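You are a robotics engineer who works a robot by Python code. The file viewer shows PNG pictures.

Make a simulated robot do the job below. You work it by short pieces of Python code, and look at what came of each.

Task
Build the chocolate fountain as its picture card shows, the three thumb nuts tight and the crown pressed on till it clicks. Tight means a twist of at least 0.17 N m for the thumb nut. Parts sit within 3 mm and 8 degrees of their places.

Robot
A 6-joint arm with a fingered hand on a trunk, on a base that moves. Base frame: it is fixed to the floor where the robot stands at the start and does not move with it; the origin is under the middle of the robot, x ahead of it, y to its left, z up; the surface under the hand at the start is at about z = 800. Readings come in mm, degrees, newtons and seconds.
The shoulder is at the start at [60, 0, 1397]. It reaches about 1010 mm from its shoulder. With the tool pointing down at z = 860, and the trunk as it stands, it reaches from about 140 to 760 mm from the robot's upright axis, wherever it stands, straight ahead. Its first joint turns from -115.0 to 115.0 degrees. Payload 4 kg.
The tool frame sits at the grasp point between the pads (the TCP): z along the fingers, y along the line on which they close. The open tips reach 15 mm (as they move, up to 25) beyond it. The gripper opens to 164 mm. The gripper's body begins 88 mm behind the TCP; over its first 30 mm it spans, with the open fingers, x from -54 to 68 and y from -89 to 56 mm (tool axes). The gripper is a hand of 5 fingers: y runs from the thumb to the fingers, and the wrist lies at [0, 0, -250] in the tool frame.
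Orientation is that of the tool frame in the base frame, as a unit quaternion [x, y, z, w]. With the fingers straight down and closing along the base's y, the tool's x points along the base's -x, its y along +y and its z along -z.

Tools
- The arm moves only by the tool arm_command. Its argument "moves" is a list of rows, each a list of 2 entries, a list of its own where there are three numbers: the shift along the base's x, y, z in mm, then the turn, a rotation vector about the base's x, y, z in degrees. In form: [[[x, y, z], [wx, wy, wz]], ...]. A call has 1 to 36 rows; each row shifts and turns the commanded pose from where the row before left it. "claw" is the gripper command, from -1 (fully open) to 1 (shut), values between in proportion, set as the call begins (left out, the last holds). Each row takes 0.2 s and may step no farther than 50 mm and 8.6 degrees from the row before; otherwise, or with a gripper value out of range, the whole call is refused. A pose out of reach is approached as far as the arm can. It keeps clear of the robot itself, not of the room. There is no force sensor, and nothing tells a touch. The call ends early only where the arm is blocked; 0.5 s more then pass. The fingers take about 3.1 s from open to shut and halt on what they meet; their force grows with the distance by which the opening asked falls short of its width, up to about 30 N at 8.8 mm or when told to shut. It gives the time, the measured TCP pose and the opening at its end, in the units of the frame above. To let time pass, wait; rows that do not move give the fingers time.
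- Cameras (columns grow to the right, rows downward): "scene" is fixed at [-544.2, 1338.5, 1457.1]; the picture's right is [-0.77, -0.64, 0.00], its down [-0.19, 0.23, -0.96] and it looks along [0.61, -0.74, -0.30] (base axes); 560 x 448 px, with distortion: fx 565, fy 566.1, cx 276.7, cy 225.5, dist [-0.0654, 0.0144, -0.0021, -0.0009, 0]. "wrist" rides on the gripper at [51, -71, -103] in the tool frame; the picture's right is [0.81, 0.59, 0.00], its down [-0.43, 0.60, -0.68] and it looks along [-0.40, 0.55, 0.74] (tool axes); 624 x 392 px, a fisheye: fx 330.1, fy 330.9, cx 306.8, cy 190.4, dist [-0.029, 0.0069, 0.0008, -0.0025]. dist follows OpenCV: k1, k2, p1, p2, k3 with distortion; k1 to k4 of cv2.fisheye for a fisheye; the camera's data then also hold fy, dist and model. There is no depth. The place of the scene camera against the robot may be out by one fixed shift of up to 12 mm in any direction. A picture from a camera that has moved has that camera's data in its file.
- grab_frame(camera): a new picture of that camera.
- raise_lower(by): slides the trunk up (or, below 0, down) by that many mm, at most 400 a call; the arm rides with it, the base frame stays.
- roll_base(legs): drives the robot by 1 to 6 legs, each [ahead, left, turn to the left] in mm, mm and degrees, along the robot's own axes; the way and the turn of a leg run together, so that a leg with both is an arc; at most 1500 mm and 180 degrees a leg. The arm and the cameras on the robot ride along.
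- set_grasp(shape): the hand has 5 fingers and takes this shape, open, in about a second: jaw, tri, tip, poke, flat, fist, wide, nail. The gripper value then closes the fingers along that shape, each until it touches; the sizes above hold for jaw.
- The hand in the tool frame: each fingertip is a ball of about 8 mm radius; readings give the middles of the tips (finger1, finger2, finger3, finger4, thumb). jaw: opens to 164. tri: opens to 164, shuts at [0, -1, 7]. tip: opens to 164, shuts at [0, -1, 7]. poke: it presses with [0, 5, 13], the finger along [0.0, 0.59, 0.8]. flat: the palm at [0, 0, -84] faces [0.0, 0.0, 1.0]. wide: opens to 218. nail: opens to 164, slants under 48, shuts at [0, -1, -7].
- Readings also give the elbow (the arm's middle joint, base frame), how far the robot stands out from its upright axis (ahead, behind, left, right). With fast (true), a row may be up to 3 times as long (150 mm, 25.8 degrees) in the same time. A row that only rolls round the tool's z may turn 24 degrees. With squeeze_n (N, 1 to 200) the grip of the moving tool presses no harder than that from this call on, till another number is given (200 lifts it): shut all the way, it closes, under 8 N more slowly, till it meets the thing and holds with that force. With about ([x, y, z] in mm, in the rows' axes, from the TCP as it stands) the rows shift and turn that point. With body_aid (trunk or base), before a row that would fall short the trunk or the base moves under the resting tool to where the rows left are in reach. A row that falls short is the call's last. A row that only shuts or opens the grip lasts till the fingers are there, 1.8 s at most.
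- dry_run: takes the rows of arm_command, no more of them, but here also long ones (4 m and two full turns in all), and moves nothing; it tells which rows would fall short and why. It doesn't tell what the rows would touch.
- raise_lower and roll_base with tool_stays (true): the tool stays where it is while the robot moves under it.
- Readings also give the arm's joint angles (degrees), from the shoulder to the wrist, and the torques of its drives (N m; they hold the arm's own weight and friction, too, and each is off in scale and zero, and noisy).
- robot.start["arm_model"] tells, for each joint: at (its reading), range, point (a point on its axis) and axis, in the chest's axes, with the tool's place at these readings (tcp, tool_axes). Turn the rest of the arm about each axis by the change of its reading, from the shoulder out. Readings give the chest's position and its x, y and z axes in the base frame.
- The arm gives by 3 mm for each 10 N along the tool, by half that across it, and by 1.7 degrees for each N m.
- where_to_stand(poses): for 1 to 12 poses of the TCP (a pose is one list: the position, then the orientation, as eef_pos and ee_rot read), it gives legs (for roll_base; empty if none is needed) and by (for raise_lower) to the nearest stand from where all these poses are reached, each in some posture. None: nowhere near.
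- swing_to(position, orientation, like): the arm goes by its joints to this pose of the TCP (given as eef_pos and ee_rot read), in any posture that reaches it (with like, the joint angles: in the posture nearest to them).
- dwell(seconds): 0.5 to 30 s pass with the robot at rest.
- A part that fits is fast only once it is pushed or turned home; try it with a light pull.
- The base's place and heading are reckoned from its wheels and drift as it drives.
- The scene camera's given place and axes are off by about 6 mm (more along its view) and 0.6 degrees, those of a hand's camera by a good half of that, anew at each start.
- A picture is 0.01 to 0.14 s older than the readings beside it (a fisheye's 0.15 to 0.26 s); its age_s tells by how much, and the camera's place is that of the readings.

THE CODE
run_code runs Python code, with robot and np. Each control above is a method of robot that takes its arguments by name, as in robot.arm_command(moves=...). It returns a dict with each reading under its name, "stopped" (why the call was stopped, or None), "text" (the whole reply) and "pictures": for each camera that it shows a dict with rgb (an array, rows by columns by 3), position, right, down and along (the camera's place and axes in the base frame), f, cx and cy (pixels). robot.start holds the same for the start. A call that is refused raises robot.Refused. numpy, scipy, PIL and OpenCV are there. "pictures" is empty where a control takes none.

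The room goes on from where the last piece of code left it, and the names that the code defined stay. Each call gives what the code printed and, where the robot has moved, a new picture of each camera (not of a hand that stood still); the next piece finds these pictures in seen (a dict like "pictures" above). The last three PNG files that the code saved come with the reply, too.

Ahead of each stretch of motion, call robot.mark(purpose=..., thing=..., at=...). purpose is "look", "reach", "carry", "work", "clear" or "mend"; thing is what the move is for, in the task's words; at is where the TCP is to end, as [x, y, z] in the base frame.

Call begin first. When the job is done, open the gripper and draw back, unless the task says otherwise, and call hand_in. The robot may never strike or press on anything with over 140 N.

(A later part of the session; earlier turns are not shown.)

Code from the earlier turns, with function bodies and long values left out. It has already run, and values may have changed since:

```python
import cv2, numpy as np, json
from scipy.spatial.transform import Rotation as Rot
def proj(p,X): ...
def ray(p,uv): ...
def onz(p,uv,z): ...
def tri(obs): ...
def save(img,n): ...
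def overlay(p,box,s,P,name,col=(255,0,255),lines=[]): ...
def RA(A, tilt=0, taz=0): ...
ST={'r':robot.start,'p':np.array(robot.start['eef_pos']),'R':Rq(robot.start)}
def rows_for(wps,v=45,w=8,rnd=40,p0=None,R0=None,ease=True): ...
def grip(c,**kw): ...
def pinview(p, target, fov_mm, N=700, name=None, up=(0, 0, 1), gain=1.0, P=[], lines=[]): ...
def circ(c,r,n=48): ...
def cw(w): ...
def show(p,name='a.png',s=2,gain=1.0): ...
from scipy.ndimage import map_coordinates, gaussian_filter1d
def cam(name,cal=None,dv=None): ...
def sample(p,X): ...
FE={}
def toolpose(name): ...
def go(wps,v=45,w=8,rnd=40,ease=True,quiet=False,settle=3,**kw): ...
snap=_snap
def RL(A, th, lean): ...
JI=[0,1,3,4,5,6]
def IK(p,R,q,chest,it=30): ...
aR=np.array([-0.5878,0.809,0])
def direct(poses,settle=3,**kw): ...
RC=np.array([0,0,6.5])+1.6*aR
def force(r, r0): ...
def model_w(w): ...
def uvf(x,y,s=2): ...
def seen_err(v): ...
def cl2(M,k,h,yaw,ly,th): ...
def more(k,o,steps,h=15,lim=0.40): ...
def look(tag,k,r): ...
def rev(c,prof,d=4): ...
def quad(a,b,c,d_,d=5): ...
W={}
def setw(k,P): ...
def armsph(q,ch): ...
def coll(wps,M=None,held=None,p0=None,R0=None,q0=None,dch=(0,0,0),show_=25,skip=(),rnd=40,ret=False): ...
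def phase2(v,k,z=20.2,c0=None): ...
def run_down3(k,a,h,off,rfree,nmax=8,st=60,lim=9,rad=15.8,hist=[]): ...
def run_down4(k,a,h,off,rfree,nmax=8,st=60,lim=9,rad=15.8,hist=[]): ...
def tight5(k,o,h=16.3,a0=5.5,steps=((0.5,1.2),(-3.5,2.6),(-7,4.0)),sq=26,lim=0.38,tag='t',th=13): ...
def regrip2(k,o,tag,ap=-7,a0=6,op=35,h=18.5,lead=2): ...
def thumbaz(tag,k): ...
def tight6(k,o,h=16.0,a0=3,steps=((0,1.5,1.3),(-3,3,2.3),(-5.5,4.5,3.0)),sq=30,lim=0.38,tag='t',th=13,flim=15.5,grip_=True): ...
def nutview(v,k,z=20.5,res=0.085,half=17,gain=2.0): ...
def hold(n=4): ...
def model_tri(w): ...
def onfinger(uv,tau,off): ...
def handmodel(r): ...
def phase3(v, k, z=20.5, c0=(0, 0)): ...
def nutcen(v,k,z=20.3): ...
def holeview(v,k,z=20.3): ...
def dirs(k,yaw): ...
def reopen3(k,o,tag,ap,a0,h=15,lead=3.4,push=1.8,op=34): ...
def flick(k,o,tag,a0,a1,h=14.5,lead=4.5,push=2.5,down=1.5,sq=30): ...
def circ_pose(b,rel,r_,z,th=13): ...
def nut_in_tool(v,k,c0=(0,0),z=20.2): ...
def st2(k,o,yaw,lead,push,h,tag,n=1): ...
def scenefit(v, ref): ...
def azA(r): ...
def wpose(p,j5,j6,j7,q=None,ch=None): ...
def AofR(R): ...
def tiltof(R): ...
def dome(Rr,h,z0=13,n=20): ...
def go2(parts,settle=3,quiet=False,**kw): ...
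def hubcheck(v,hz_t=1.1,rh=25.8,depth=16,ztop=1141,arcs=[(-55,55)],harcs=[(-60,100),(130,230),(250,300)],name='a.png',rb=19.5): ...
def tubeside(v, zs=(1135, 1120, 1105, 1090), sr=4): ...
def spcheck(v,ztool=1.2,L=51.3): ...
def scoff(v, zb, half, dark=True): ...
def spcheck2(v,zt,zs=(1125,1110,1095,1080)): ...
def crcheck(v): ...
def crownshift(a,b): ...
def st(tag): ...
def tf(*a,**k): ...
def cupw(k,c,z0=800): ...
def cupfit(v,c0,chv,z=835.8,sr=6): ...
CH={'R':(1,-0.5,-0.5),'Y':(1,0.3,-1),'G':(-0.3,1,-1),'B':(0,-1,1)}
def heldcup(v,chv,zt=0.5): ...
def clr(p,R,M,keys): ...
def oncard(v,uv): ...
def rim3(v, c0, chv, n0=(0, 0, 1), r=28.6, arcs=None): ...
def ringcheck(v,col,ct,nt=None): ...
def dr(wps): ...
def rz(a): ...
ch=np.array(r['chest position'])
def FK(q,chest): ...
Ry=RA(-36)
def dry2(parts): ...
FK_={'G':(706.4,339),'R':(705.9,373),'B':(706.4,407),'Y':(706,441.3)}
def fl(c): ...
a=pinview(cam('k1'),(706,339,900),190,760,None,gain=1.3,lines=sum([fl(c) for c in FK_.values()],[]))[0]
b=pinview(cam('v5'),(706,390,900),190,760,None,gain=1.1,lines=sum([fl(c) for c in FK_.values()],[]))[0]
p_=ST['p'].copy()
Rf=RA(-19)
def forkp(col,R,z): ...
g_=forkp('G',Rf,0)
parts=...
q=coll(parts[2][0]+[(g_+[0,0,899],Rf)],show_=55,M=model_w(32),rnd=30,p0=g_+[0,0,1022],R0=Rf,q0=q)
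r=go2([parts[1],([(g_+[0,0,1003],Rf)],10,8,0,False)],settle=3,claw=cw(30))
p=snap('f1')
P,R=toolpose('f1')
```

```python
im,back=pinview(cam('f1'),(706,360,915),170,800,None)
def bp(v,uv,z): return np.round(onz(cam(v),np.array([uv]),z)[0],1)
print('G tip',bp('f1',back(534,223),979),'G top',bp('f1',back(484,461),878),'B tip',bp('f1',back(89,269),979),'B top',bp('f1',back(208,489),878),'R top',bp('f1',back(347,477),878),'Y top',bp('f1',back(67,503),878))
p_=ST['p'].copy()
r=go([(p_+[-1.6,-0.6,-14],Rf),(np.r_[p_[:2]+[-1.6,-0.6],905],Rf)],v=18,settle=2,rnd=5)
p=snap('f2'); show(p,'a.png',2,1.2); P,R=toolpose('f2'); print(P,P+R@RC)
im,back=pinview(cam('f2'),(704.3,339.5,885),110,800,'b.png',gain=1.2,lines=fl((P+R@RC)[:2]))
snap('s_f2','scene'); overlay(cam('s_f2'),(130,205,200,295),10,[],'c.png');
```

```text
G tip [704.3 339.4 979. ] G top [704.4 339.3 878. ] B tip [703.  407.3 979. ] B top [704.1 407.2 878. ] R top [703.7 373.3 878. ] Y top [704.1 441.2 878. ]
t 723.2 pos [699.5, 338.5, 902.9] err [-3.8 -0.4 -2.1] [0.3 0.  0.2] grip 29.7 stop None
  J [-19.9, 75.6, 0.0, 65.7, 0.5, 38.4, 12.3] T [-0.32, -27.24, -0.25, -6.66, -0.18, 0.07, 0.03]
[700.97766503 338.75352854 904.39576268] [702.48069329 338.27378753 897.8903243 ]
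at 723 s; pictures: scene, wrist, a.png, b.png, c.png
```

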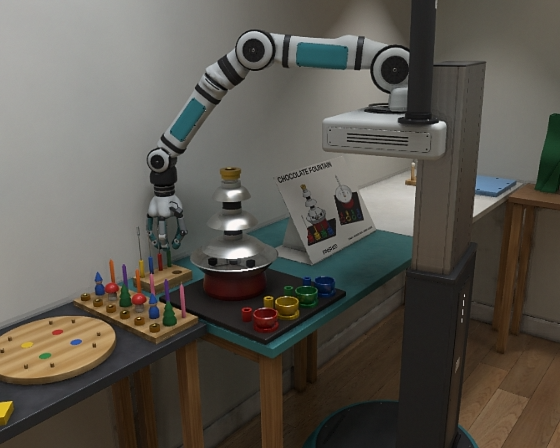

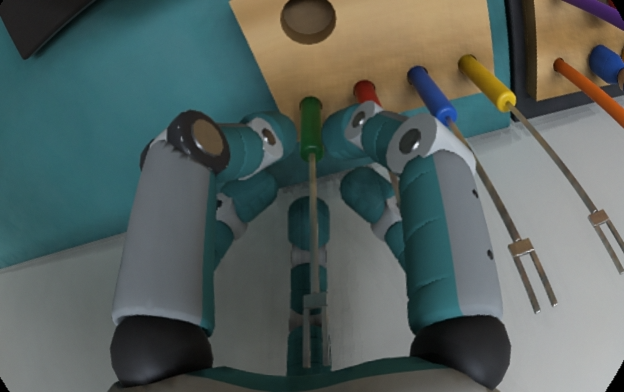

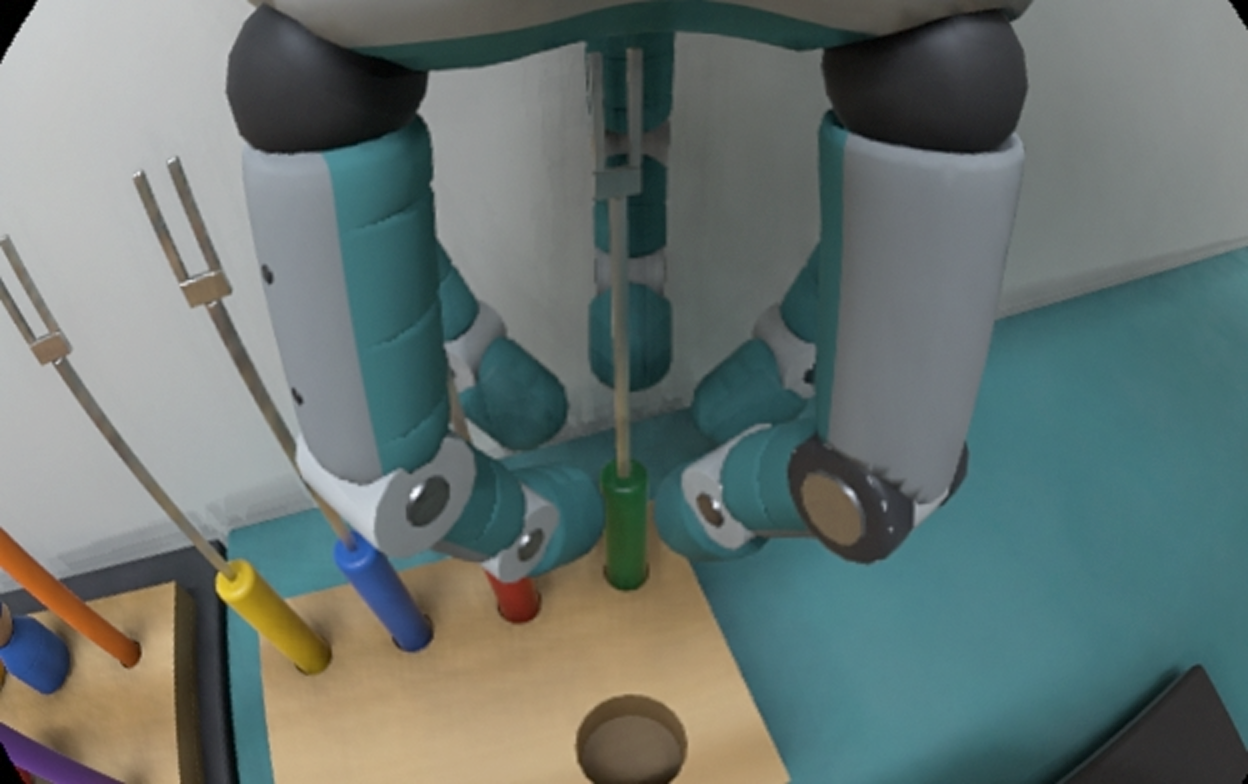

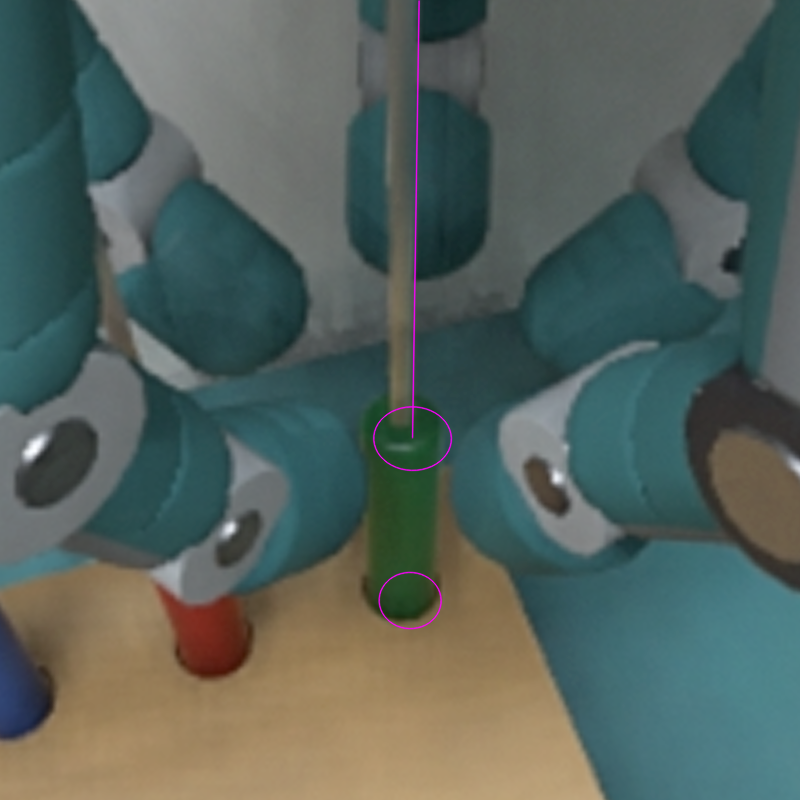

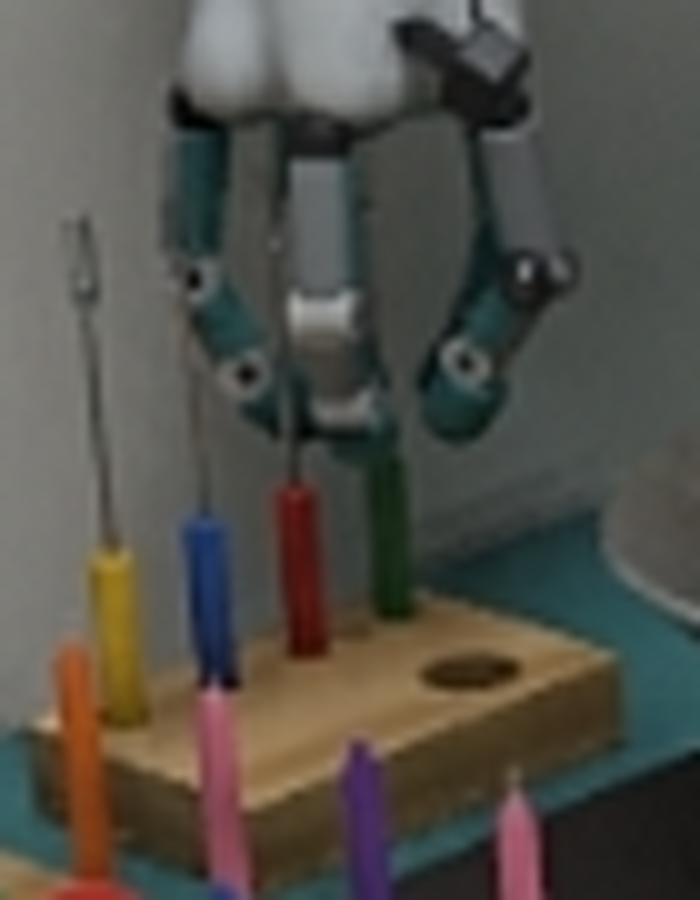

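```python
top=bp('f2',back(400,423),878); d=top-(P+R@RC); print(top,d,'tips',bp('f2',uvf(614,50),979))
r=direct([(ST['p']+[d[0]*0.6,d[1]*0.7,-4],Rf)],settle=1,quiet=True)
r=grip(1,squeeze_n=15)
p=snap('f3'); show(p,'a.png',2,1.2); P,R=toolpose('f3'); print(P,P+R@RC)
im,back=pinview(cam('f3'),(704.3,339.5,885),110,800,'b.png',gain=1.2,lines=fl((P+R@RC)[:2]))
snap('s_f3','scene'); overlay(cam('s_f3'),(130,205,200,295),10,[],'c.png');
```

```text
[705.4 339.2 878. ] [  2.91930671   0.92621247 -19.8903243 ] tips [706.1 338.9 979. ]
t 725.7 pos [702.9, 338.7, 900.5] err [-2.1 -0.9 -0.5] [0.3 0.  0.2] grip 0.0 stop None
  J [-19.9, 76.4, 0.0, 64.7, 0.5, 38.6, 12.4] T [-0.69, -27.56, -0.3, -6.55, -0.06, 0.22, 0.03]
  tips [[6.9, -1.6, 8.4], [4.3, 4.4, 9.1], [-4.2, 5.1, 9.7], [-5.8, -1.6, 10.2], [-0.2, -7.6, 7.2]]
[703.23806184 339.39849057 900.11871824] [704.75870773 338.91858586 893.61738749]
at 726 s; pictures: scene, wrist, a.png, b.png, c.png
```

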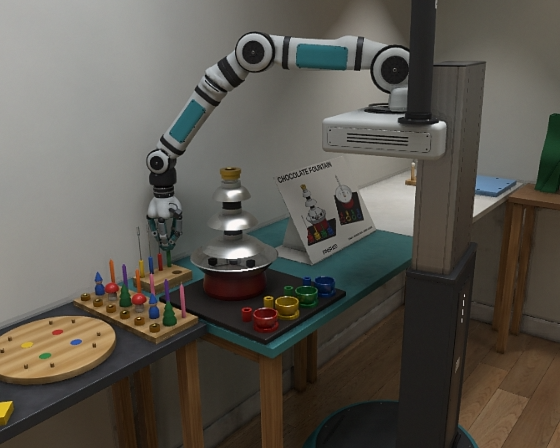

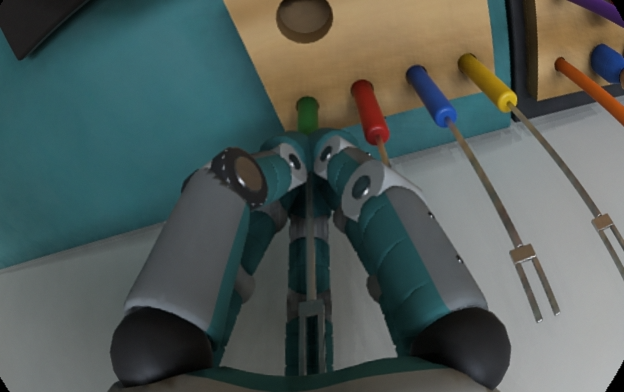

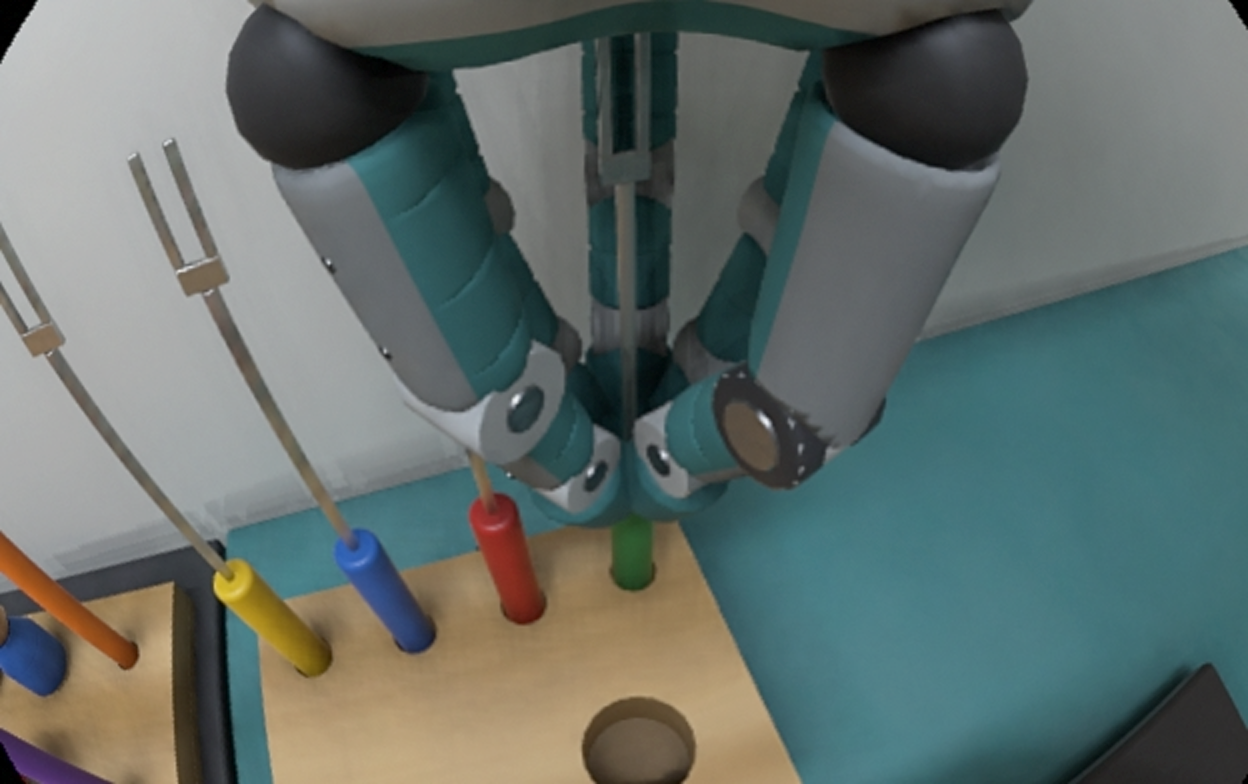

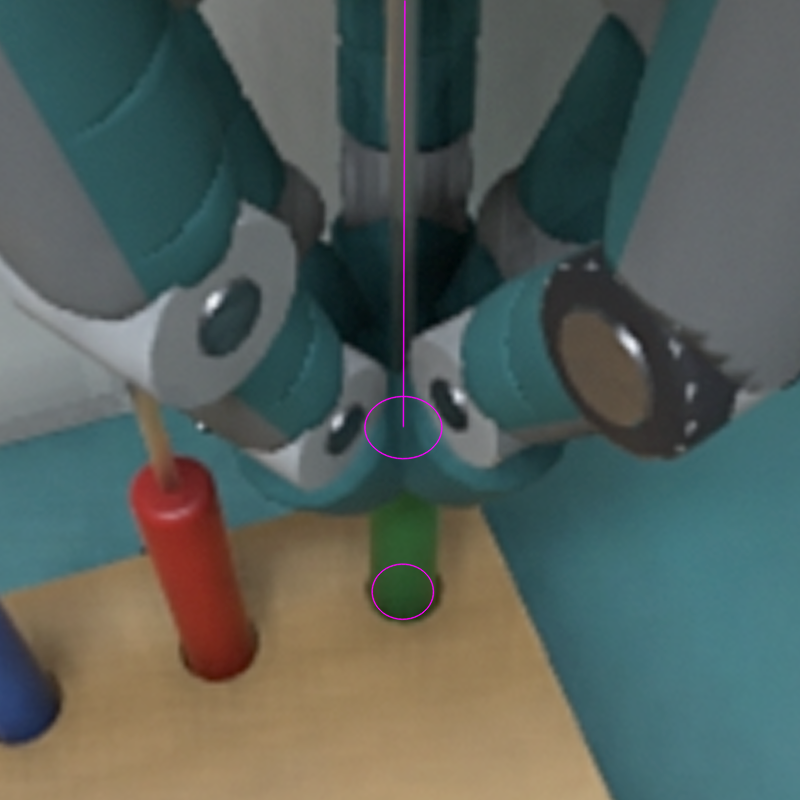

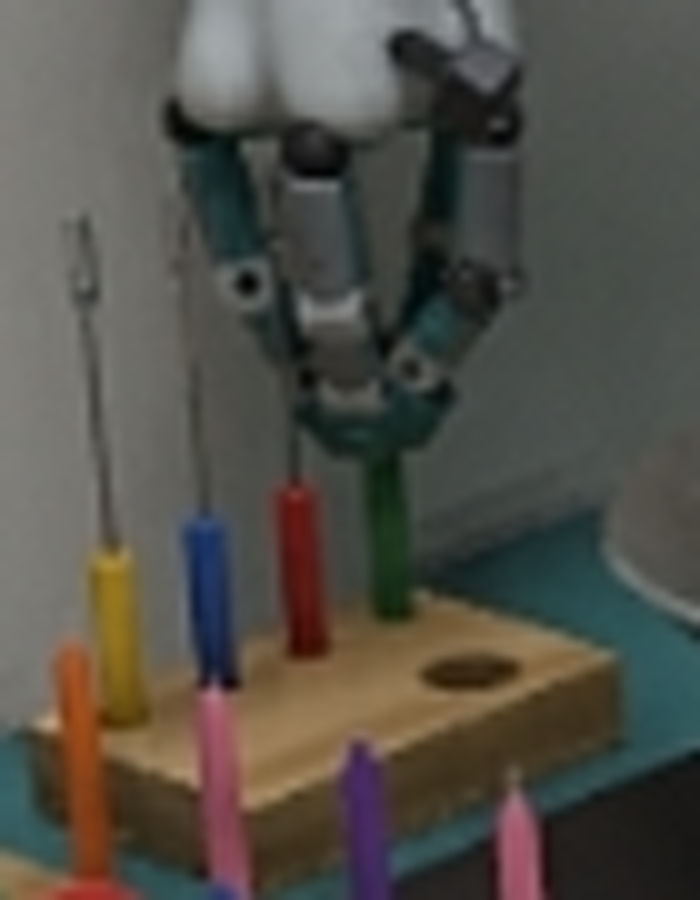

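```python
robot.mark(purpose='carry',thing='green fork',at=[302,275,912])
p0=ST['p'].copy(); r0=ST['r']
r=go([(p0+[0,0,42],Rf)],v=8,settle=2); print(force(r,r0),r['fingertips'])
p=snap('f4'); show(p,'a.png',2,1.2); P,R=toolpose('f4'); print(P,P+R@RC)
c=P+R@RC; im,back=pinview(cam('f4'),c+[0,0,-65],70,700,'b.png',gain=1.2,lines=[circ(c+[0,0,-z],5.5) for z in (15.5,85.5)])
snap('s_f4','scene'); overlay(cam('s_f4'),(130,205,200,295),10,[c+[0,0,-z] for z in (15.5,85.5)],'c.png');
```

```text
t 727.9 pos [704.2, 339.2, 941.9] err [-0.8 -0.4 -1.1] [0.3 0.  0.2] grip 0.0 stop None
  J [-19.8, 70.6, 0.0, 69.1, 0.5, 40.0, 12.3] T [0.08, -27.06, -0.23, -7.82, 0.03, 0.15, 0.04]
[-0.4 -0.3 -0.4] [[7.6, -1.8, 7.9], [3.6, 4.8, 10.2], [-1.2, 5.3, 10.3], [-5.9, -2.0, 9.9], [-0.2, -7.6, 7.2]]
[703.93735687 338.58415077 942.20759665] [705.44375325 338.11152713 935.70241634]
at 728 s; pictures: scene, wrist, a.png, b.png, c.png
```

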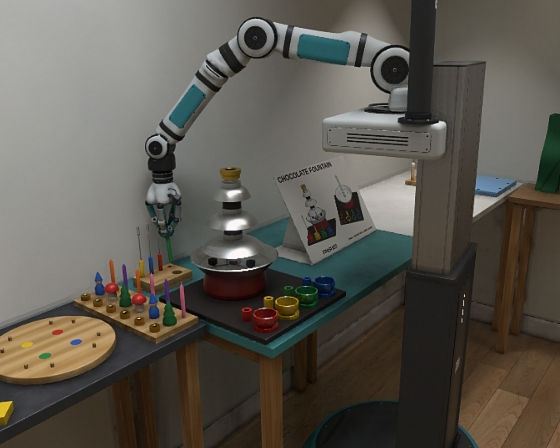

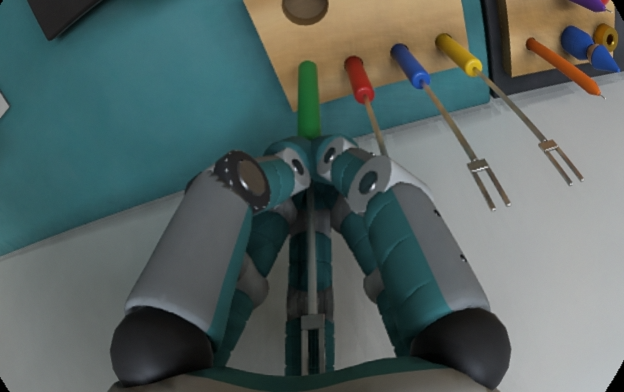

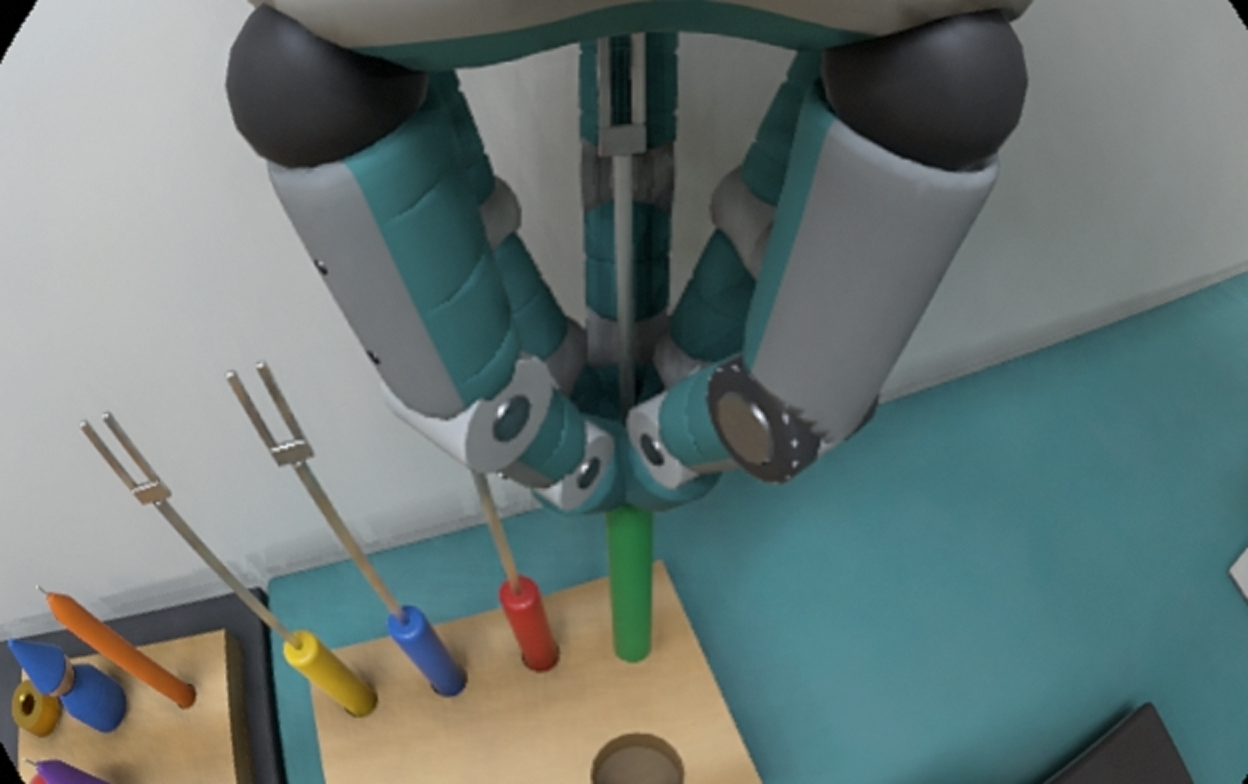

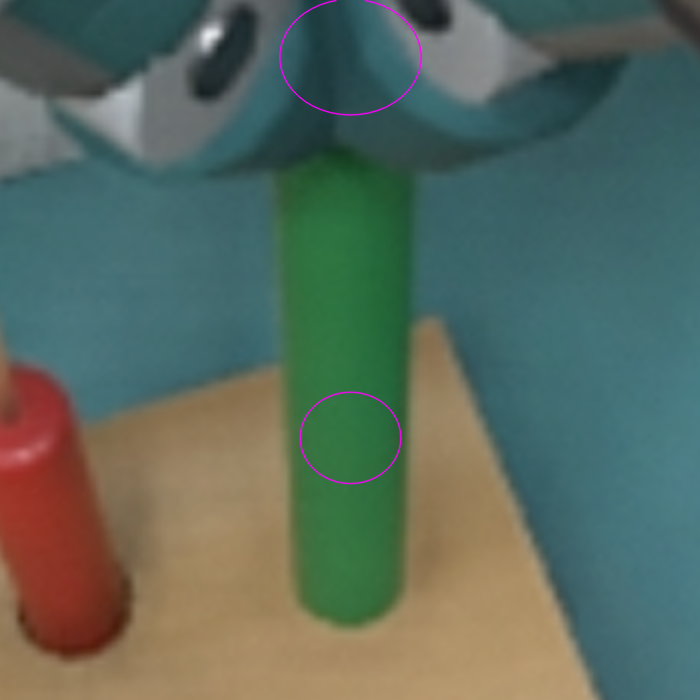

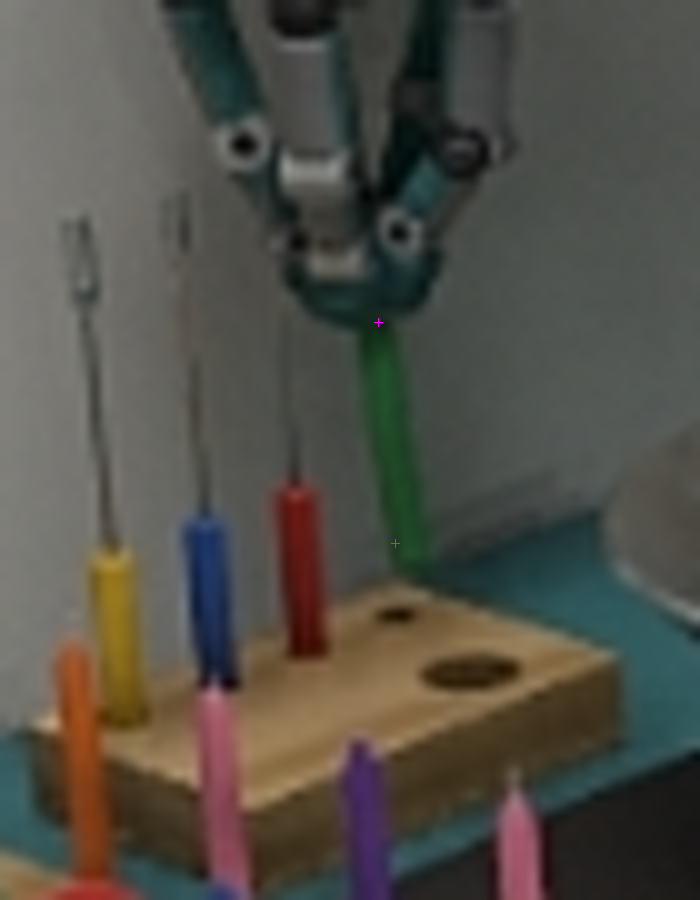

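```python
uw=back(349,580); us=np.array([130+412.5/10-0.5,205+568/10-0.5])
print(tri([(cam('f4'),uw),(cam('s_f4'),us)]))
# scene offset check with the rack hole
print(proj(cam('s_f4'),[[704.4,339.3,826]]),130+397/10-0.5,205+615/10-0.5)
def forkfit(v,col,zs=np.arange(45,96,5),show_=False):
    # handle's silhouette: centre line and half width (angles) -> 3D axis using the known radius
    p=cam(v); P,R=toolpose(v); out=[]
    d=R@aR; d[2]=0; d/=np.linalg.norm(d); n=np.array([-d[1],d[0],0]); chv=np.array(CH[col],float)
    for z in zs:
        X0=P+R@np.r_[RC[:2],z]; t=np.arange(-16,16.01,0.05); col_=np.mean([sample(p,X0+[0,0,dz]+t[:,None]*n)[0] for dz in (-1.5,0,1.5)],0)
        g=gaussian_filter1d(col_@chv,6,order=1); a,b=t[np.argmax(g)],t[np.argmin(g)]; out.append((z,round((a+b)/2,2),round((b-a)/2,2)))
    return np.array(out)
print(forkfit('f4','G',zs=np.arange(50,125,6)))
print(forkfit('f3','G',zs=np.arange(50,76,6)))
```

```text
(array([691.06085362, 343.54117072, 847.57263941]), [array([0.9, 0.4]), array([ 0.2, -0. ])])
[[169.61147885 266.59537251]] 169.2 266.0
[[ 5.00e+01  2.50e-01  6.10e+00]
 [ 5.60e+01  8.00e-02  6.13e+00]
 [ 6.20e+01  5.00e-02  6.20e+00]
 [ 6.80e+01  3.00e-02  6.23e+00]
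 [ 7.40e+01  3.00e-02  6.33e+00]
 [ 8.00e+01 -2.00e-02  6.43e+00]
 [ 8.60e+01 -1.00e-01  6.55e+00]
 [ 9.20e+01 -2.20e-01  6.53e+00]
 [ 9.80e+01 -3.20e-01  6.58e+00]
 [ 1.04e+02 -3.50e-01  6.70e+00]
 [ 1.10e+02 -3.20e-01  6.83e+00]
 [ 1.16e+02 -3.50e-01  6.90e+00]
 [ 1.22e+02 -5.00e-01  6.95e+00]]
[[50.   -0.35  5.45]
 [56.   -0.42  5.58]
 [62.   -0.4   5.7 ]
 [68.   -0.77  6.23]
 [74.   -0.8   6.4 ]]
at 728 s; pictures: none, as the robot has not moved
```

```python
P,R=toolpose('f4'); Bw=np.array([691.1,343.5,847.6]); G0=np.r_[RC[:2],8.5]; Bt=R.T@(Bw-P); at=(Bt-G0)/np.linalg.norm(Bt-G0); Et=Bt+3*at; print(Bt,at,Et)
def upright(R,at):
    a=R@at; return Rot.align_vectors([[0,0,-1]],[a])[0].as_matrix()@R
def forksph(Et,at): return np.array([np.r_[Et-at*s-1.6*aR,5.5] for s in np.arange(5.5,78,6)])
Rl=upright(Rf,at); print(tiltof(Rl),AofR(Rl))
W.pop('forkG',None)
SK={c:FE['sock'+c][:3]+[-1.8,-0.3,0] for c in 'RYGB'}
tg=SK['G']+[0,0,8]-Rl@Et+[0.8,0,0.5]; print(tg)
p0=ST['p'].copy()
parts=[([(p0+[-3,-60,22],Rf),(np.array([600,150,975.]),Rl),(np.array([450,135,975.]),Rl),(np.array([372,185,968.]),Rl),(np.array([325,235,964.]),Rl),(tg+[0,-3,12],Rl)],38,5,30,True),([(tg,Rl)],6,8,0,False)]
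q=coll(sum([a[0] for a in parts],[]),held=forksph(Et,at),show_=50,rnd=20); dry2(parts)
q=coll([(tg+[0,0,-33],Rl)],M=model_w(26),p0=tg,R0=Rl,q0=q,show_=40)
```

```text
[  7.83665611 -10.8962751   94.65420571] [ 0.10036292 -0.13939532  0.98513767] [  8.13774486 -11.31446107  97.60961872]
(np.float64(9.89054985869809), np.float64(161.24657692587184)) -19.00499483623686
[299.15457513 275.85345106 952.75335716]
end [ -58.   48.  137. -120.   11.  172.] min [ -58.   44.   70. -147.    6.    8.] max [-10.  70. 144.   0.  40. 178.] step 10.6 err 0.0
  forkR/hand 8 @[705, 330, 946]; sockG/hand 11 @[299, 276, 953]; wall/hand 18 @[705, 330, 946]; rack/hand 21 @[705, 330, 946]; midT/hand 24 @[354, 205, 966]; bowl/hand 25 @[347, 212, 966]; cupGp/hand 27 @[299, 276, 953]; forkB/hand 28 @[705, 330, 946]; wall/arm 36 @[705, 330, 946]; sockB/hand 39 @[333, 227, 965]; ringG/hand 40 @[299, 276, 953]; bigT/hand 44 @[347, 212, 966]; table/hand 49 @[705, 330, 946]
20 every row is in reach

end [ -58.   54.  134. -132.   13.  183.] min [ -58.   50.  134. -132.   12.  175.] max [ -58.   54.  137. -124.   13.  183.] step 3.0 err 0.0
  bowl/hand 13 @[299, 276, 920]; bigT/hand 39 @[299, 276, 920]
at 728 s; pictures: scene, wrist
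```

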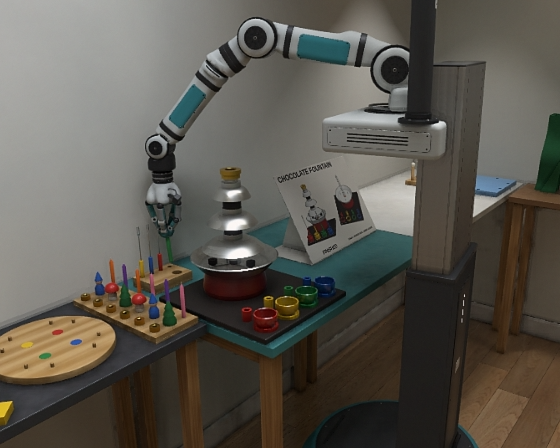

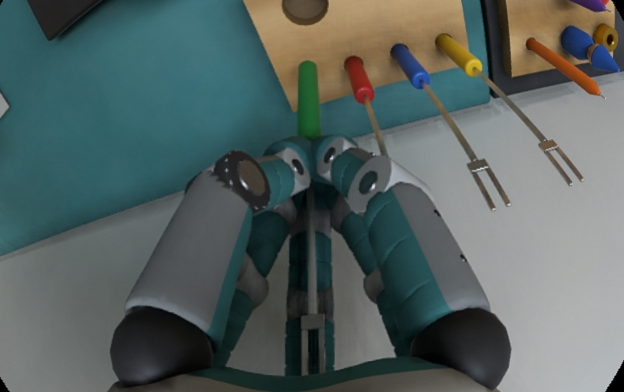

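```python
A=-19
parts=[([(p0+[-3,-60,22],Rf),(np.array([600,150,972.]),Rf),(np.array([455,135,965.]),RL(A,1,201)),(np.array([378,185,958.]),RL(A,4,200)),(np.array([328,236,960.]),RL(A,8,172)),(tg+[0,-3,11],Rl)],38,5,30,True),([(tg,Rl)],6,8,0,False)]
q=coll(sum([a[0] for a in parts],[]),held=forksph(Et,at),show_=50,rnd=20); dry2(parts)
rows,poses=rows_for(parts[0][0],38,5,30); qq=np.array(ST['r']['joint angles'],float)
for P_,R_2 in poses:
    qq,e=IK(P_,R_2,qq,ch); print(np.round(P_),np.round(qq[JI]))
```

```text
end [-58.  48. 137.  60. -11.  -8.] min [-58.  45.  70.  -0. -14. -11.] max [ -6.  70. 142.  62.  40.  14.] step 7.3 err 0.0
  forkR/hand 8 @[705, 330, 946]; sockG/hand 11 @[299, 276, 953]; wall/hand 18 @[705, 330, 946]; midT/hand 19 @[357, 207, 959]; rack/hand 21 @[705, 330, 946]; bowl/hand 22 @[350, 214, 959]; cupGp/hand 27 @[299, 276, 953]; forkB/hand 28 @[705, 330, 946]; wall/arm 36 @[705, 330, 946]; bigT/hand 36 @[357, 207, 959]; sockB/hand 39 @[343, 221, 959]; ringG/hand 40 @[299, 276, 953]; table/hand 49 @[705, 330, 946]
19 every row is in reach

[704. 322. 949.] [-19.  69.  71.   0.  40.  12.]
[700. 289. 961.] [-16.  66.  77.   0.  37.   9.]
[685. 258. 966.] [-14.  62.  84.   0.  34.   7.]
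[662. 229. 968.] [-12.  58.  92.   0.  30.   5.]
[640. 201. 969.] [-10.  55.  99.   0.  26.   3.]
[617. 172. 971.] [ -8.  53. 105.  -0.  22.   1.]
[590. 152. 971.] [ -7.  50. 111.  -0.  18.  -0.]
[555. 145. 970.] [ -7.  48. 118.   0.  14.   0.]
[519. 142. 968.] [ -8.  47. 124.   0.   9.   1.]
[482. 138. 966.] [-10.  46. 130.   0.   4.   3.]
[448. 142. 964.] [-13.  45. 135.   2.  -1.   4.]
[417. 160. 962.] [-18.  45. 138.   3.  -6.   8.]
[387. 180. 959.] [-25.  46. 141.   5. -10.  13.]
[359. 204. 959.] [-35.  46. 142.  16. -13.  12.]
[334. 231. 960.] [-45.  46. 142.  30. -13.   9.]
[310. 258. 962.] [-54.  46. 140.  51. -12.  -3.]
[299. 273. 964.] [-58.  46. 138.  65. -11. -14.]
at 728 s; pictures: scene, wrist
```

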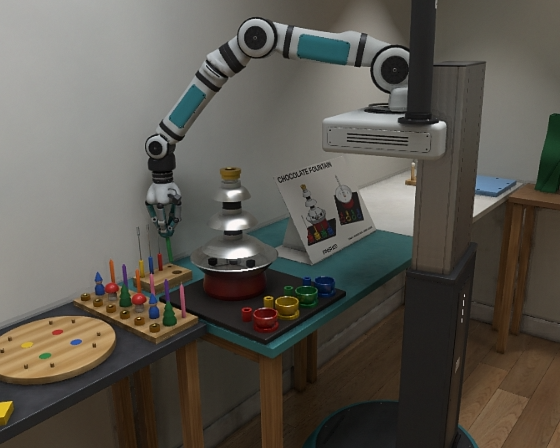

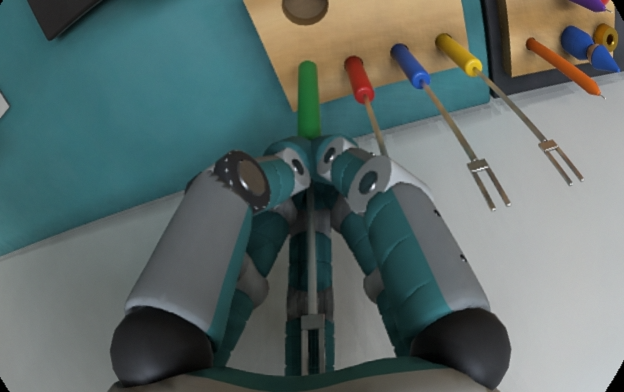

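```python
parts[0][0][3]=(np.array([375,179,955.]),RL(A,4,200)); parts[0][0][4]=(np.array([324,233,958.]),RL(A,8,172))
dry2(parts)
r=go2(parts,settle=3); print(r['fingertips'])
p=snap('f5'); show(p,'a.png',2,1.2); P,R=toolpose('f5'); E=P+R@Et; print(P,E)
im,back=pinview(cam('f5'),E,60,700,'b.png',gain=1.4,lines=[circ(E+[0,0,3],5.5),circ(SK['G'],12),circ(SK['G'],6.3)])
snap('s_f5','scene'); overlay(cam('s_f5'),(270,255,310,305),16,[E,E+[0,0,78]],'c.png',lines=[circ(FE['sockG'][:3],12)]);
```

```text
19 every row is in reach

t 733.4 pos [298.4, 273.4, 953.0] err [-0.8 -2.5  0.2] [ 0.2 -0.   0.2] grip 0.0 stop None
  J [-57.8, 47.4, 0.0, 137.8, 58.1, -11.6, -7.0] T [-0.31, -17.2, -0.57, -0.1, -0.07, -0.06, 0.17]
[[9.7, -3.2, 10.3], [7.4, 4.6, 10.0], [1.6, 6.1, 8.8], [-1.9, 0.6, 7.4], [-0.7, -6.2, 7.7]]
[298.70556048 275.48977463 953.66508893] [301.69468829 274.64893713 855.11441316]
at 733 s; pictures: scene, wrist, a.png, b.png, c.png
```

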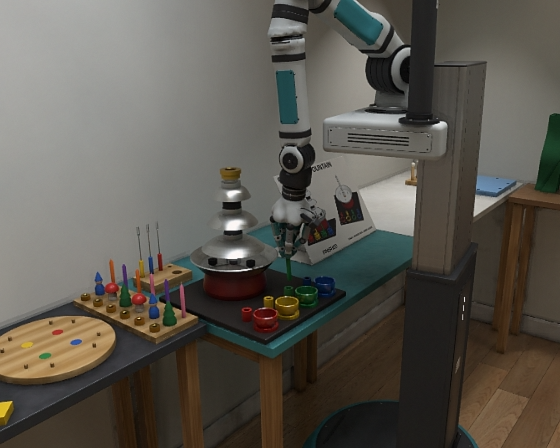

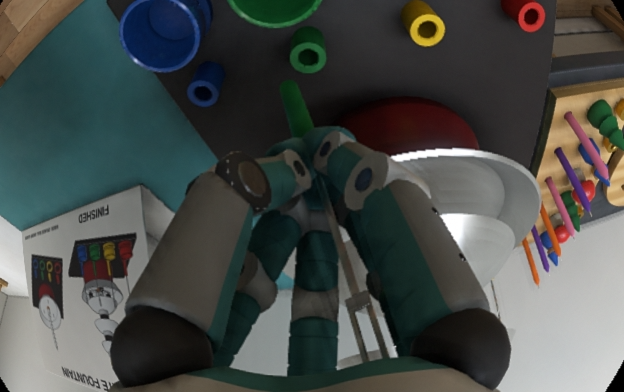

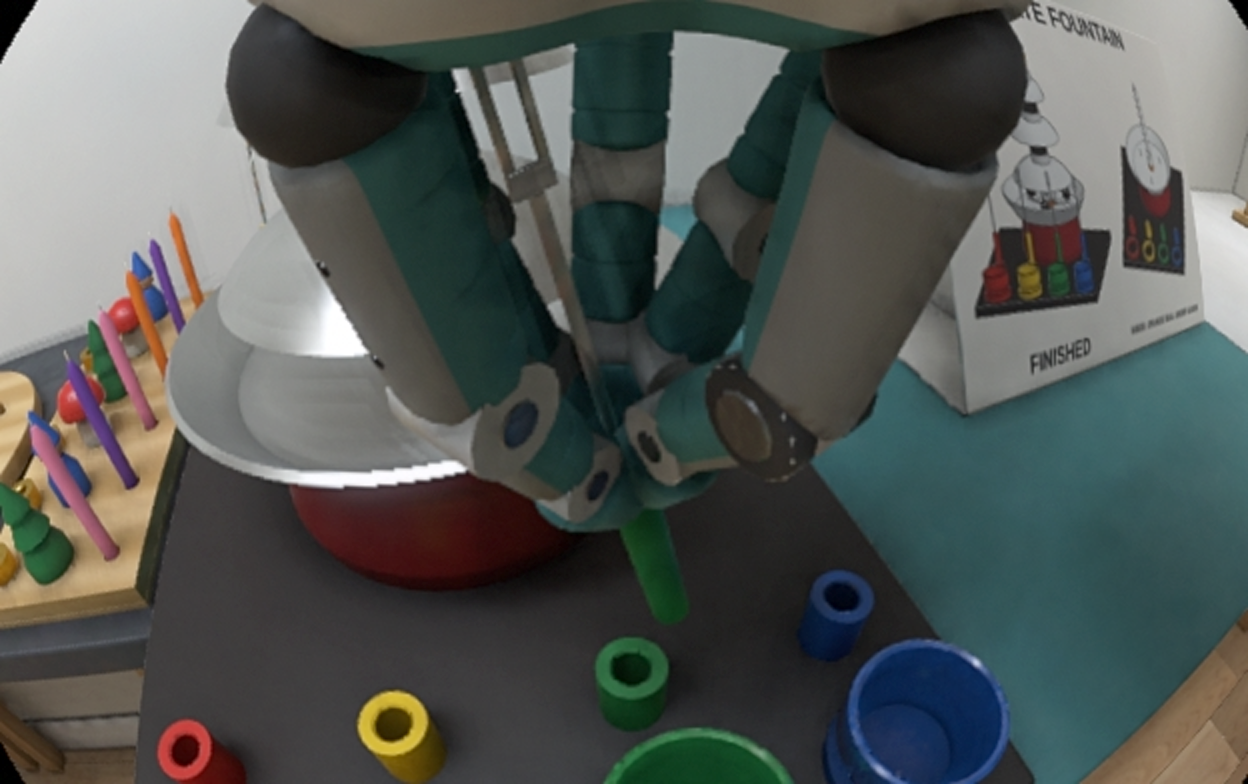

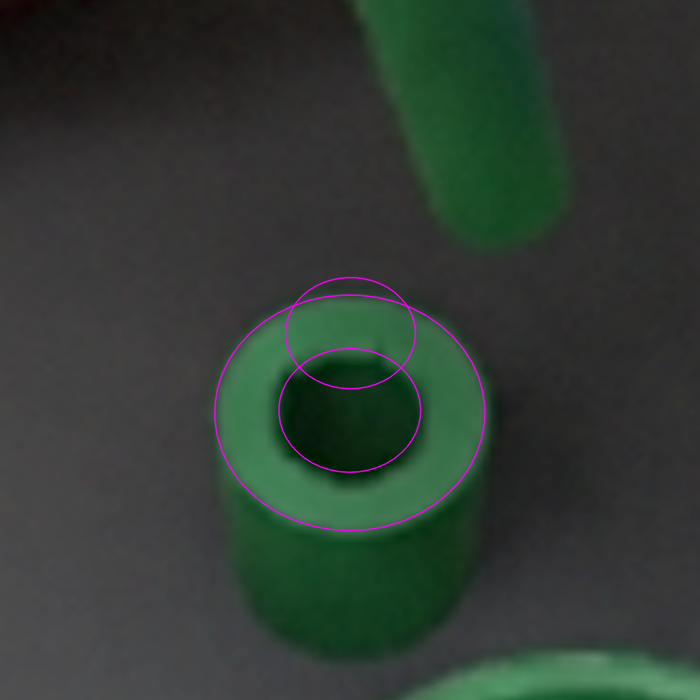

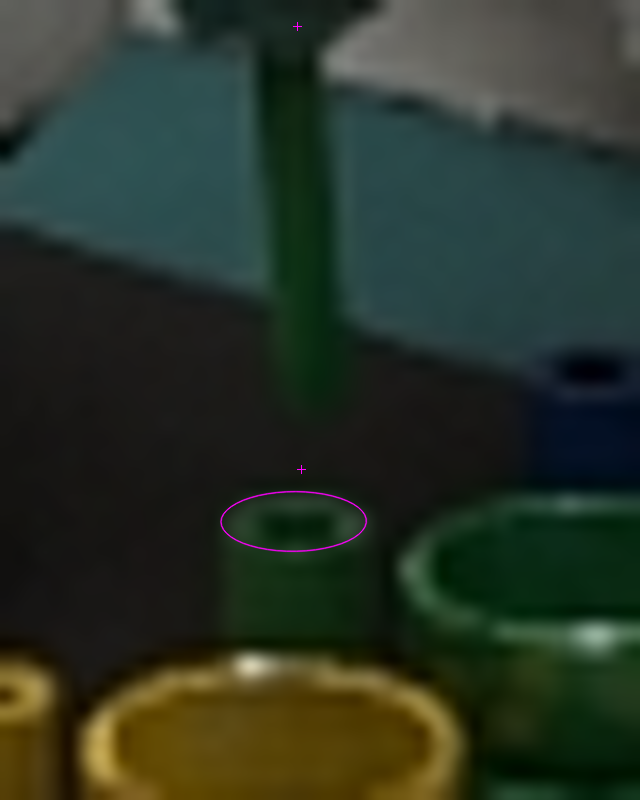

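```python
def sc(x,y,box,s): return np.array([box[0]+x/s-0.5,box[1]+y/s-0.5])
def line3(obs):
    # obs: [(cam,[uv,uv])...] -> direction of the 3D line
    N=[np.cross(*ray(p,np.array(u,float))) for p,u in obs]; N=[n/np.linalg.norm(n) for n in N]; d=np.cross(N[0],N[1]); s_=np.linalg.norm(d); d/=s_
    return (d if d[2]<0 else -d),s_
box=(270,255,310,305)
X,res=tri([(cam('f5'),back(501,188)),(cam('s_f5'),sc(313,392,box,16))]); print(X,res)
d,s_=line3([(cam('f5'),[back(501,188),uvf(531,182)]),(cam('s_f5'),[sc(313,392,box,16),sc(289,60,box,16)])]); print(d,s_)
tips=np.array(ST['r']['fingertips']); Gc=P+R@(tips.mean(0)+1.6*aR); print('grip',Gc,'axis from grip',(X-Gc)/np.linalg.norm(X-Gc),np.linalg.norm(X-Gc))
uv,cs,_=tf('f5',SK['G'],12,sr=2,it=3,step=5,ch=(-0.3,1,-0.7),pol=-1,arcs=[(-110,70)],fixr=True)
```

```text
[310.77965096 258.57242389 860.78414792] [array([1.1, 1. ]), array([0.3, 0.1])]
[ 0.1153988  -0.22867862 -0.9666381 ] 0.710541905189766
grip [301.07926182 277.69188068 944.96671565] axis from grip [ 0.11166589 -0.22009334 -0.96906638] 86.86976394159794
f5 c [300.96 274.71 845.7 ] r 12 n 36 / 36 mad 0.11
at 733 s; pictures: none, as the robot has not moved
```

```python
at=R.T@((d+(X-Gc)/np.linalg.norm(X-Gc))/2); at/=np.linalg.norm(at); Et=R.T@(X-P)+3*at
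dP,dR=seen_err('f5'); Rn=upright(R,at); SG=np.array([301.0,274.7,845.5])
tgt=SG+[0,0,7]-Rn@Et+dP; print(tgt,tiltof(Rn),AofR(Rn))
wps=[(tgt+[0,0,4],dR@Rn),(tgt,dR@Rn)]
q=coll(wps,held=forksph(Et,at),show_=40); dry2([(wps,10,3,0,False)])
r=go(wps,v=10,w=3,rnd=0,settle=3,ease=False,squeeze_n=4); print(r['fingertips'])
def flook(v,col,S,Et):
    p=snap(v); show(p,'a.png',2,1.2); P,R=toolpose(v); E=P+R@Et; print(np.round(P,1),np.round(E,1))
    im,back=pinview(cam(v),S+[0,0,8],60,700,'b.png',gain=1.4,lines=[circ(E+[0,0,3],5.5),circ(S,12)])
    u=proj(cam('s_f5'),[FE['sock'+col][:3]])[0]; box=(int(u[0])-20,int(u[1])-38,int(u[0])+20,int(u[1])+12)
    snap('s_'+v,'scene'); overlay(cam('s_'+v),box,16,[E+(FE['sock'+col][:3]-S),E+(FE['sock'+col][:3]-S)+[0,0,70]],'c.png',lines=[circ(FE['sock'+col][:3],12)]); return P,R,back,box
P,R,back,box=flook('f6','G',SG,Et)
```

```text
[300.21813539 270.55044171 949.65122246] (np.float64(10.281623810822378), np.float64(-106.39772633104896)) -19.630555424279944
end [-46.  49. 142.  -9. -21.  48.] min [-56.  48. 138.  -9. -21.   5.] max [-46.  49. 143.  45. -12.  48.] step 14.1 err 0.0
  sockG/hand 9 @[300, 271, 950]; cupGp/hand 26 @[300, 271, 950]; bowl/hand 34 @[299, 275, 953]; midT/hand 36 @[300, 271, 954]; ringG/hand 38 @[300, 271, 950]
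6 every row is in reach

t 735.4 pos [299.2, 269.1, 949.2] err [-1.  -1.5 -0.5] [ 0.2 -0.1  0.1] grip 0.0 stop None
  J [-46.1, 49.0, 0.0, 142.9, -8.4, -22.1, 48.0] T [-0.03, -17.1, 0.12, 0.67, -0.13, -0.07, -0.02]
[[9.3, -4.5, 9.2], [9.9, 2.2, 10.7], [3.0, 5.7, 8.9], [-2.7, 1.4, 8.0], [-0.1, -7.2, 7.1]]
[300.8 268.6 949. ] [302.  273.1 850.9]
at 735 s; pictures: scene, wrist, a.png, b.png, c.png
```

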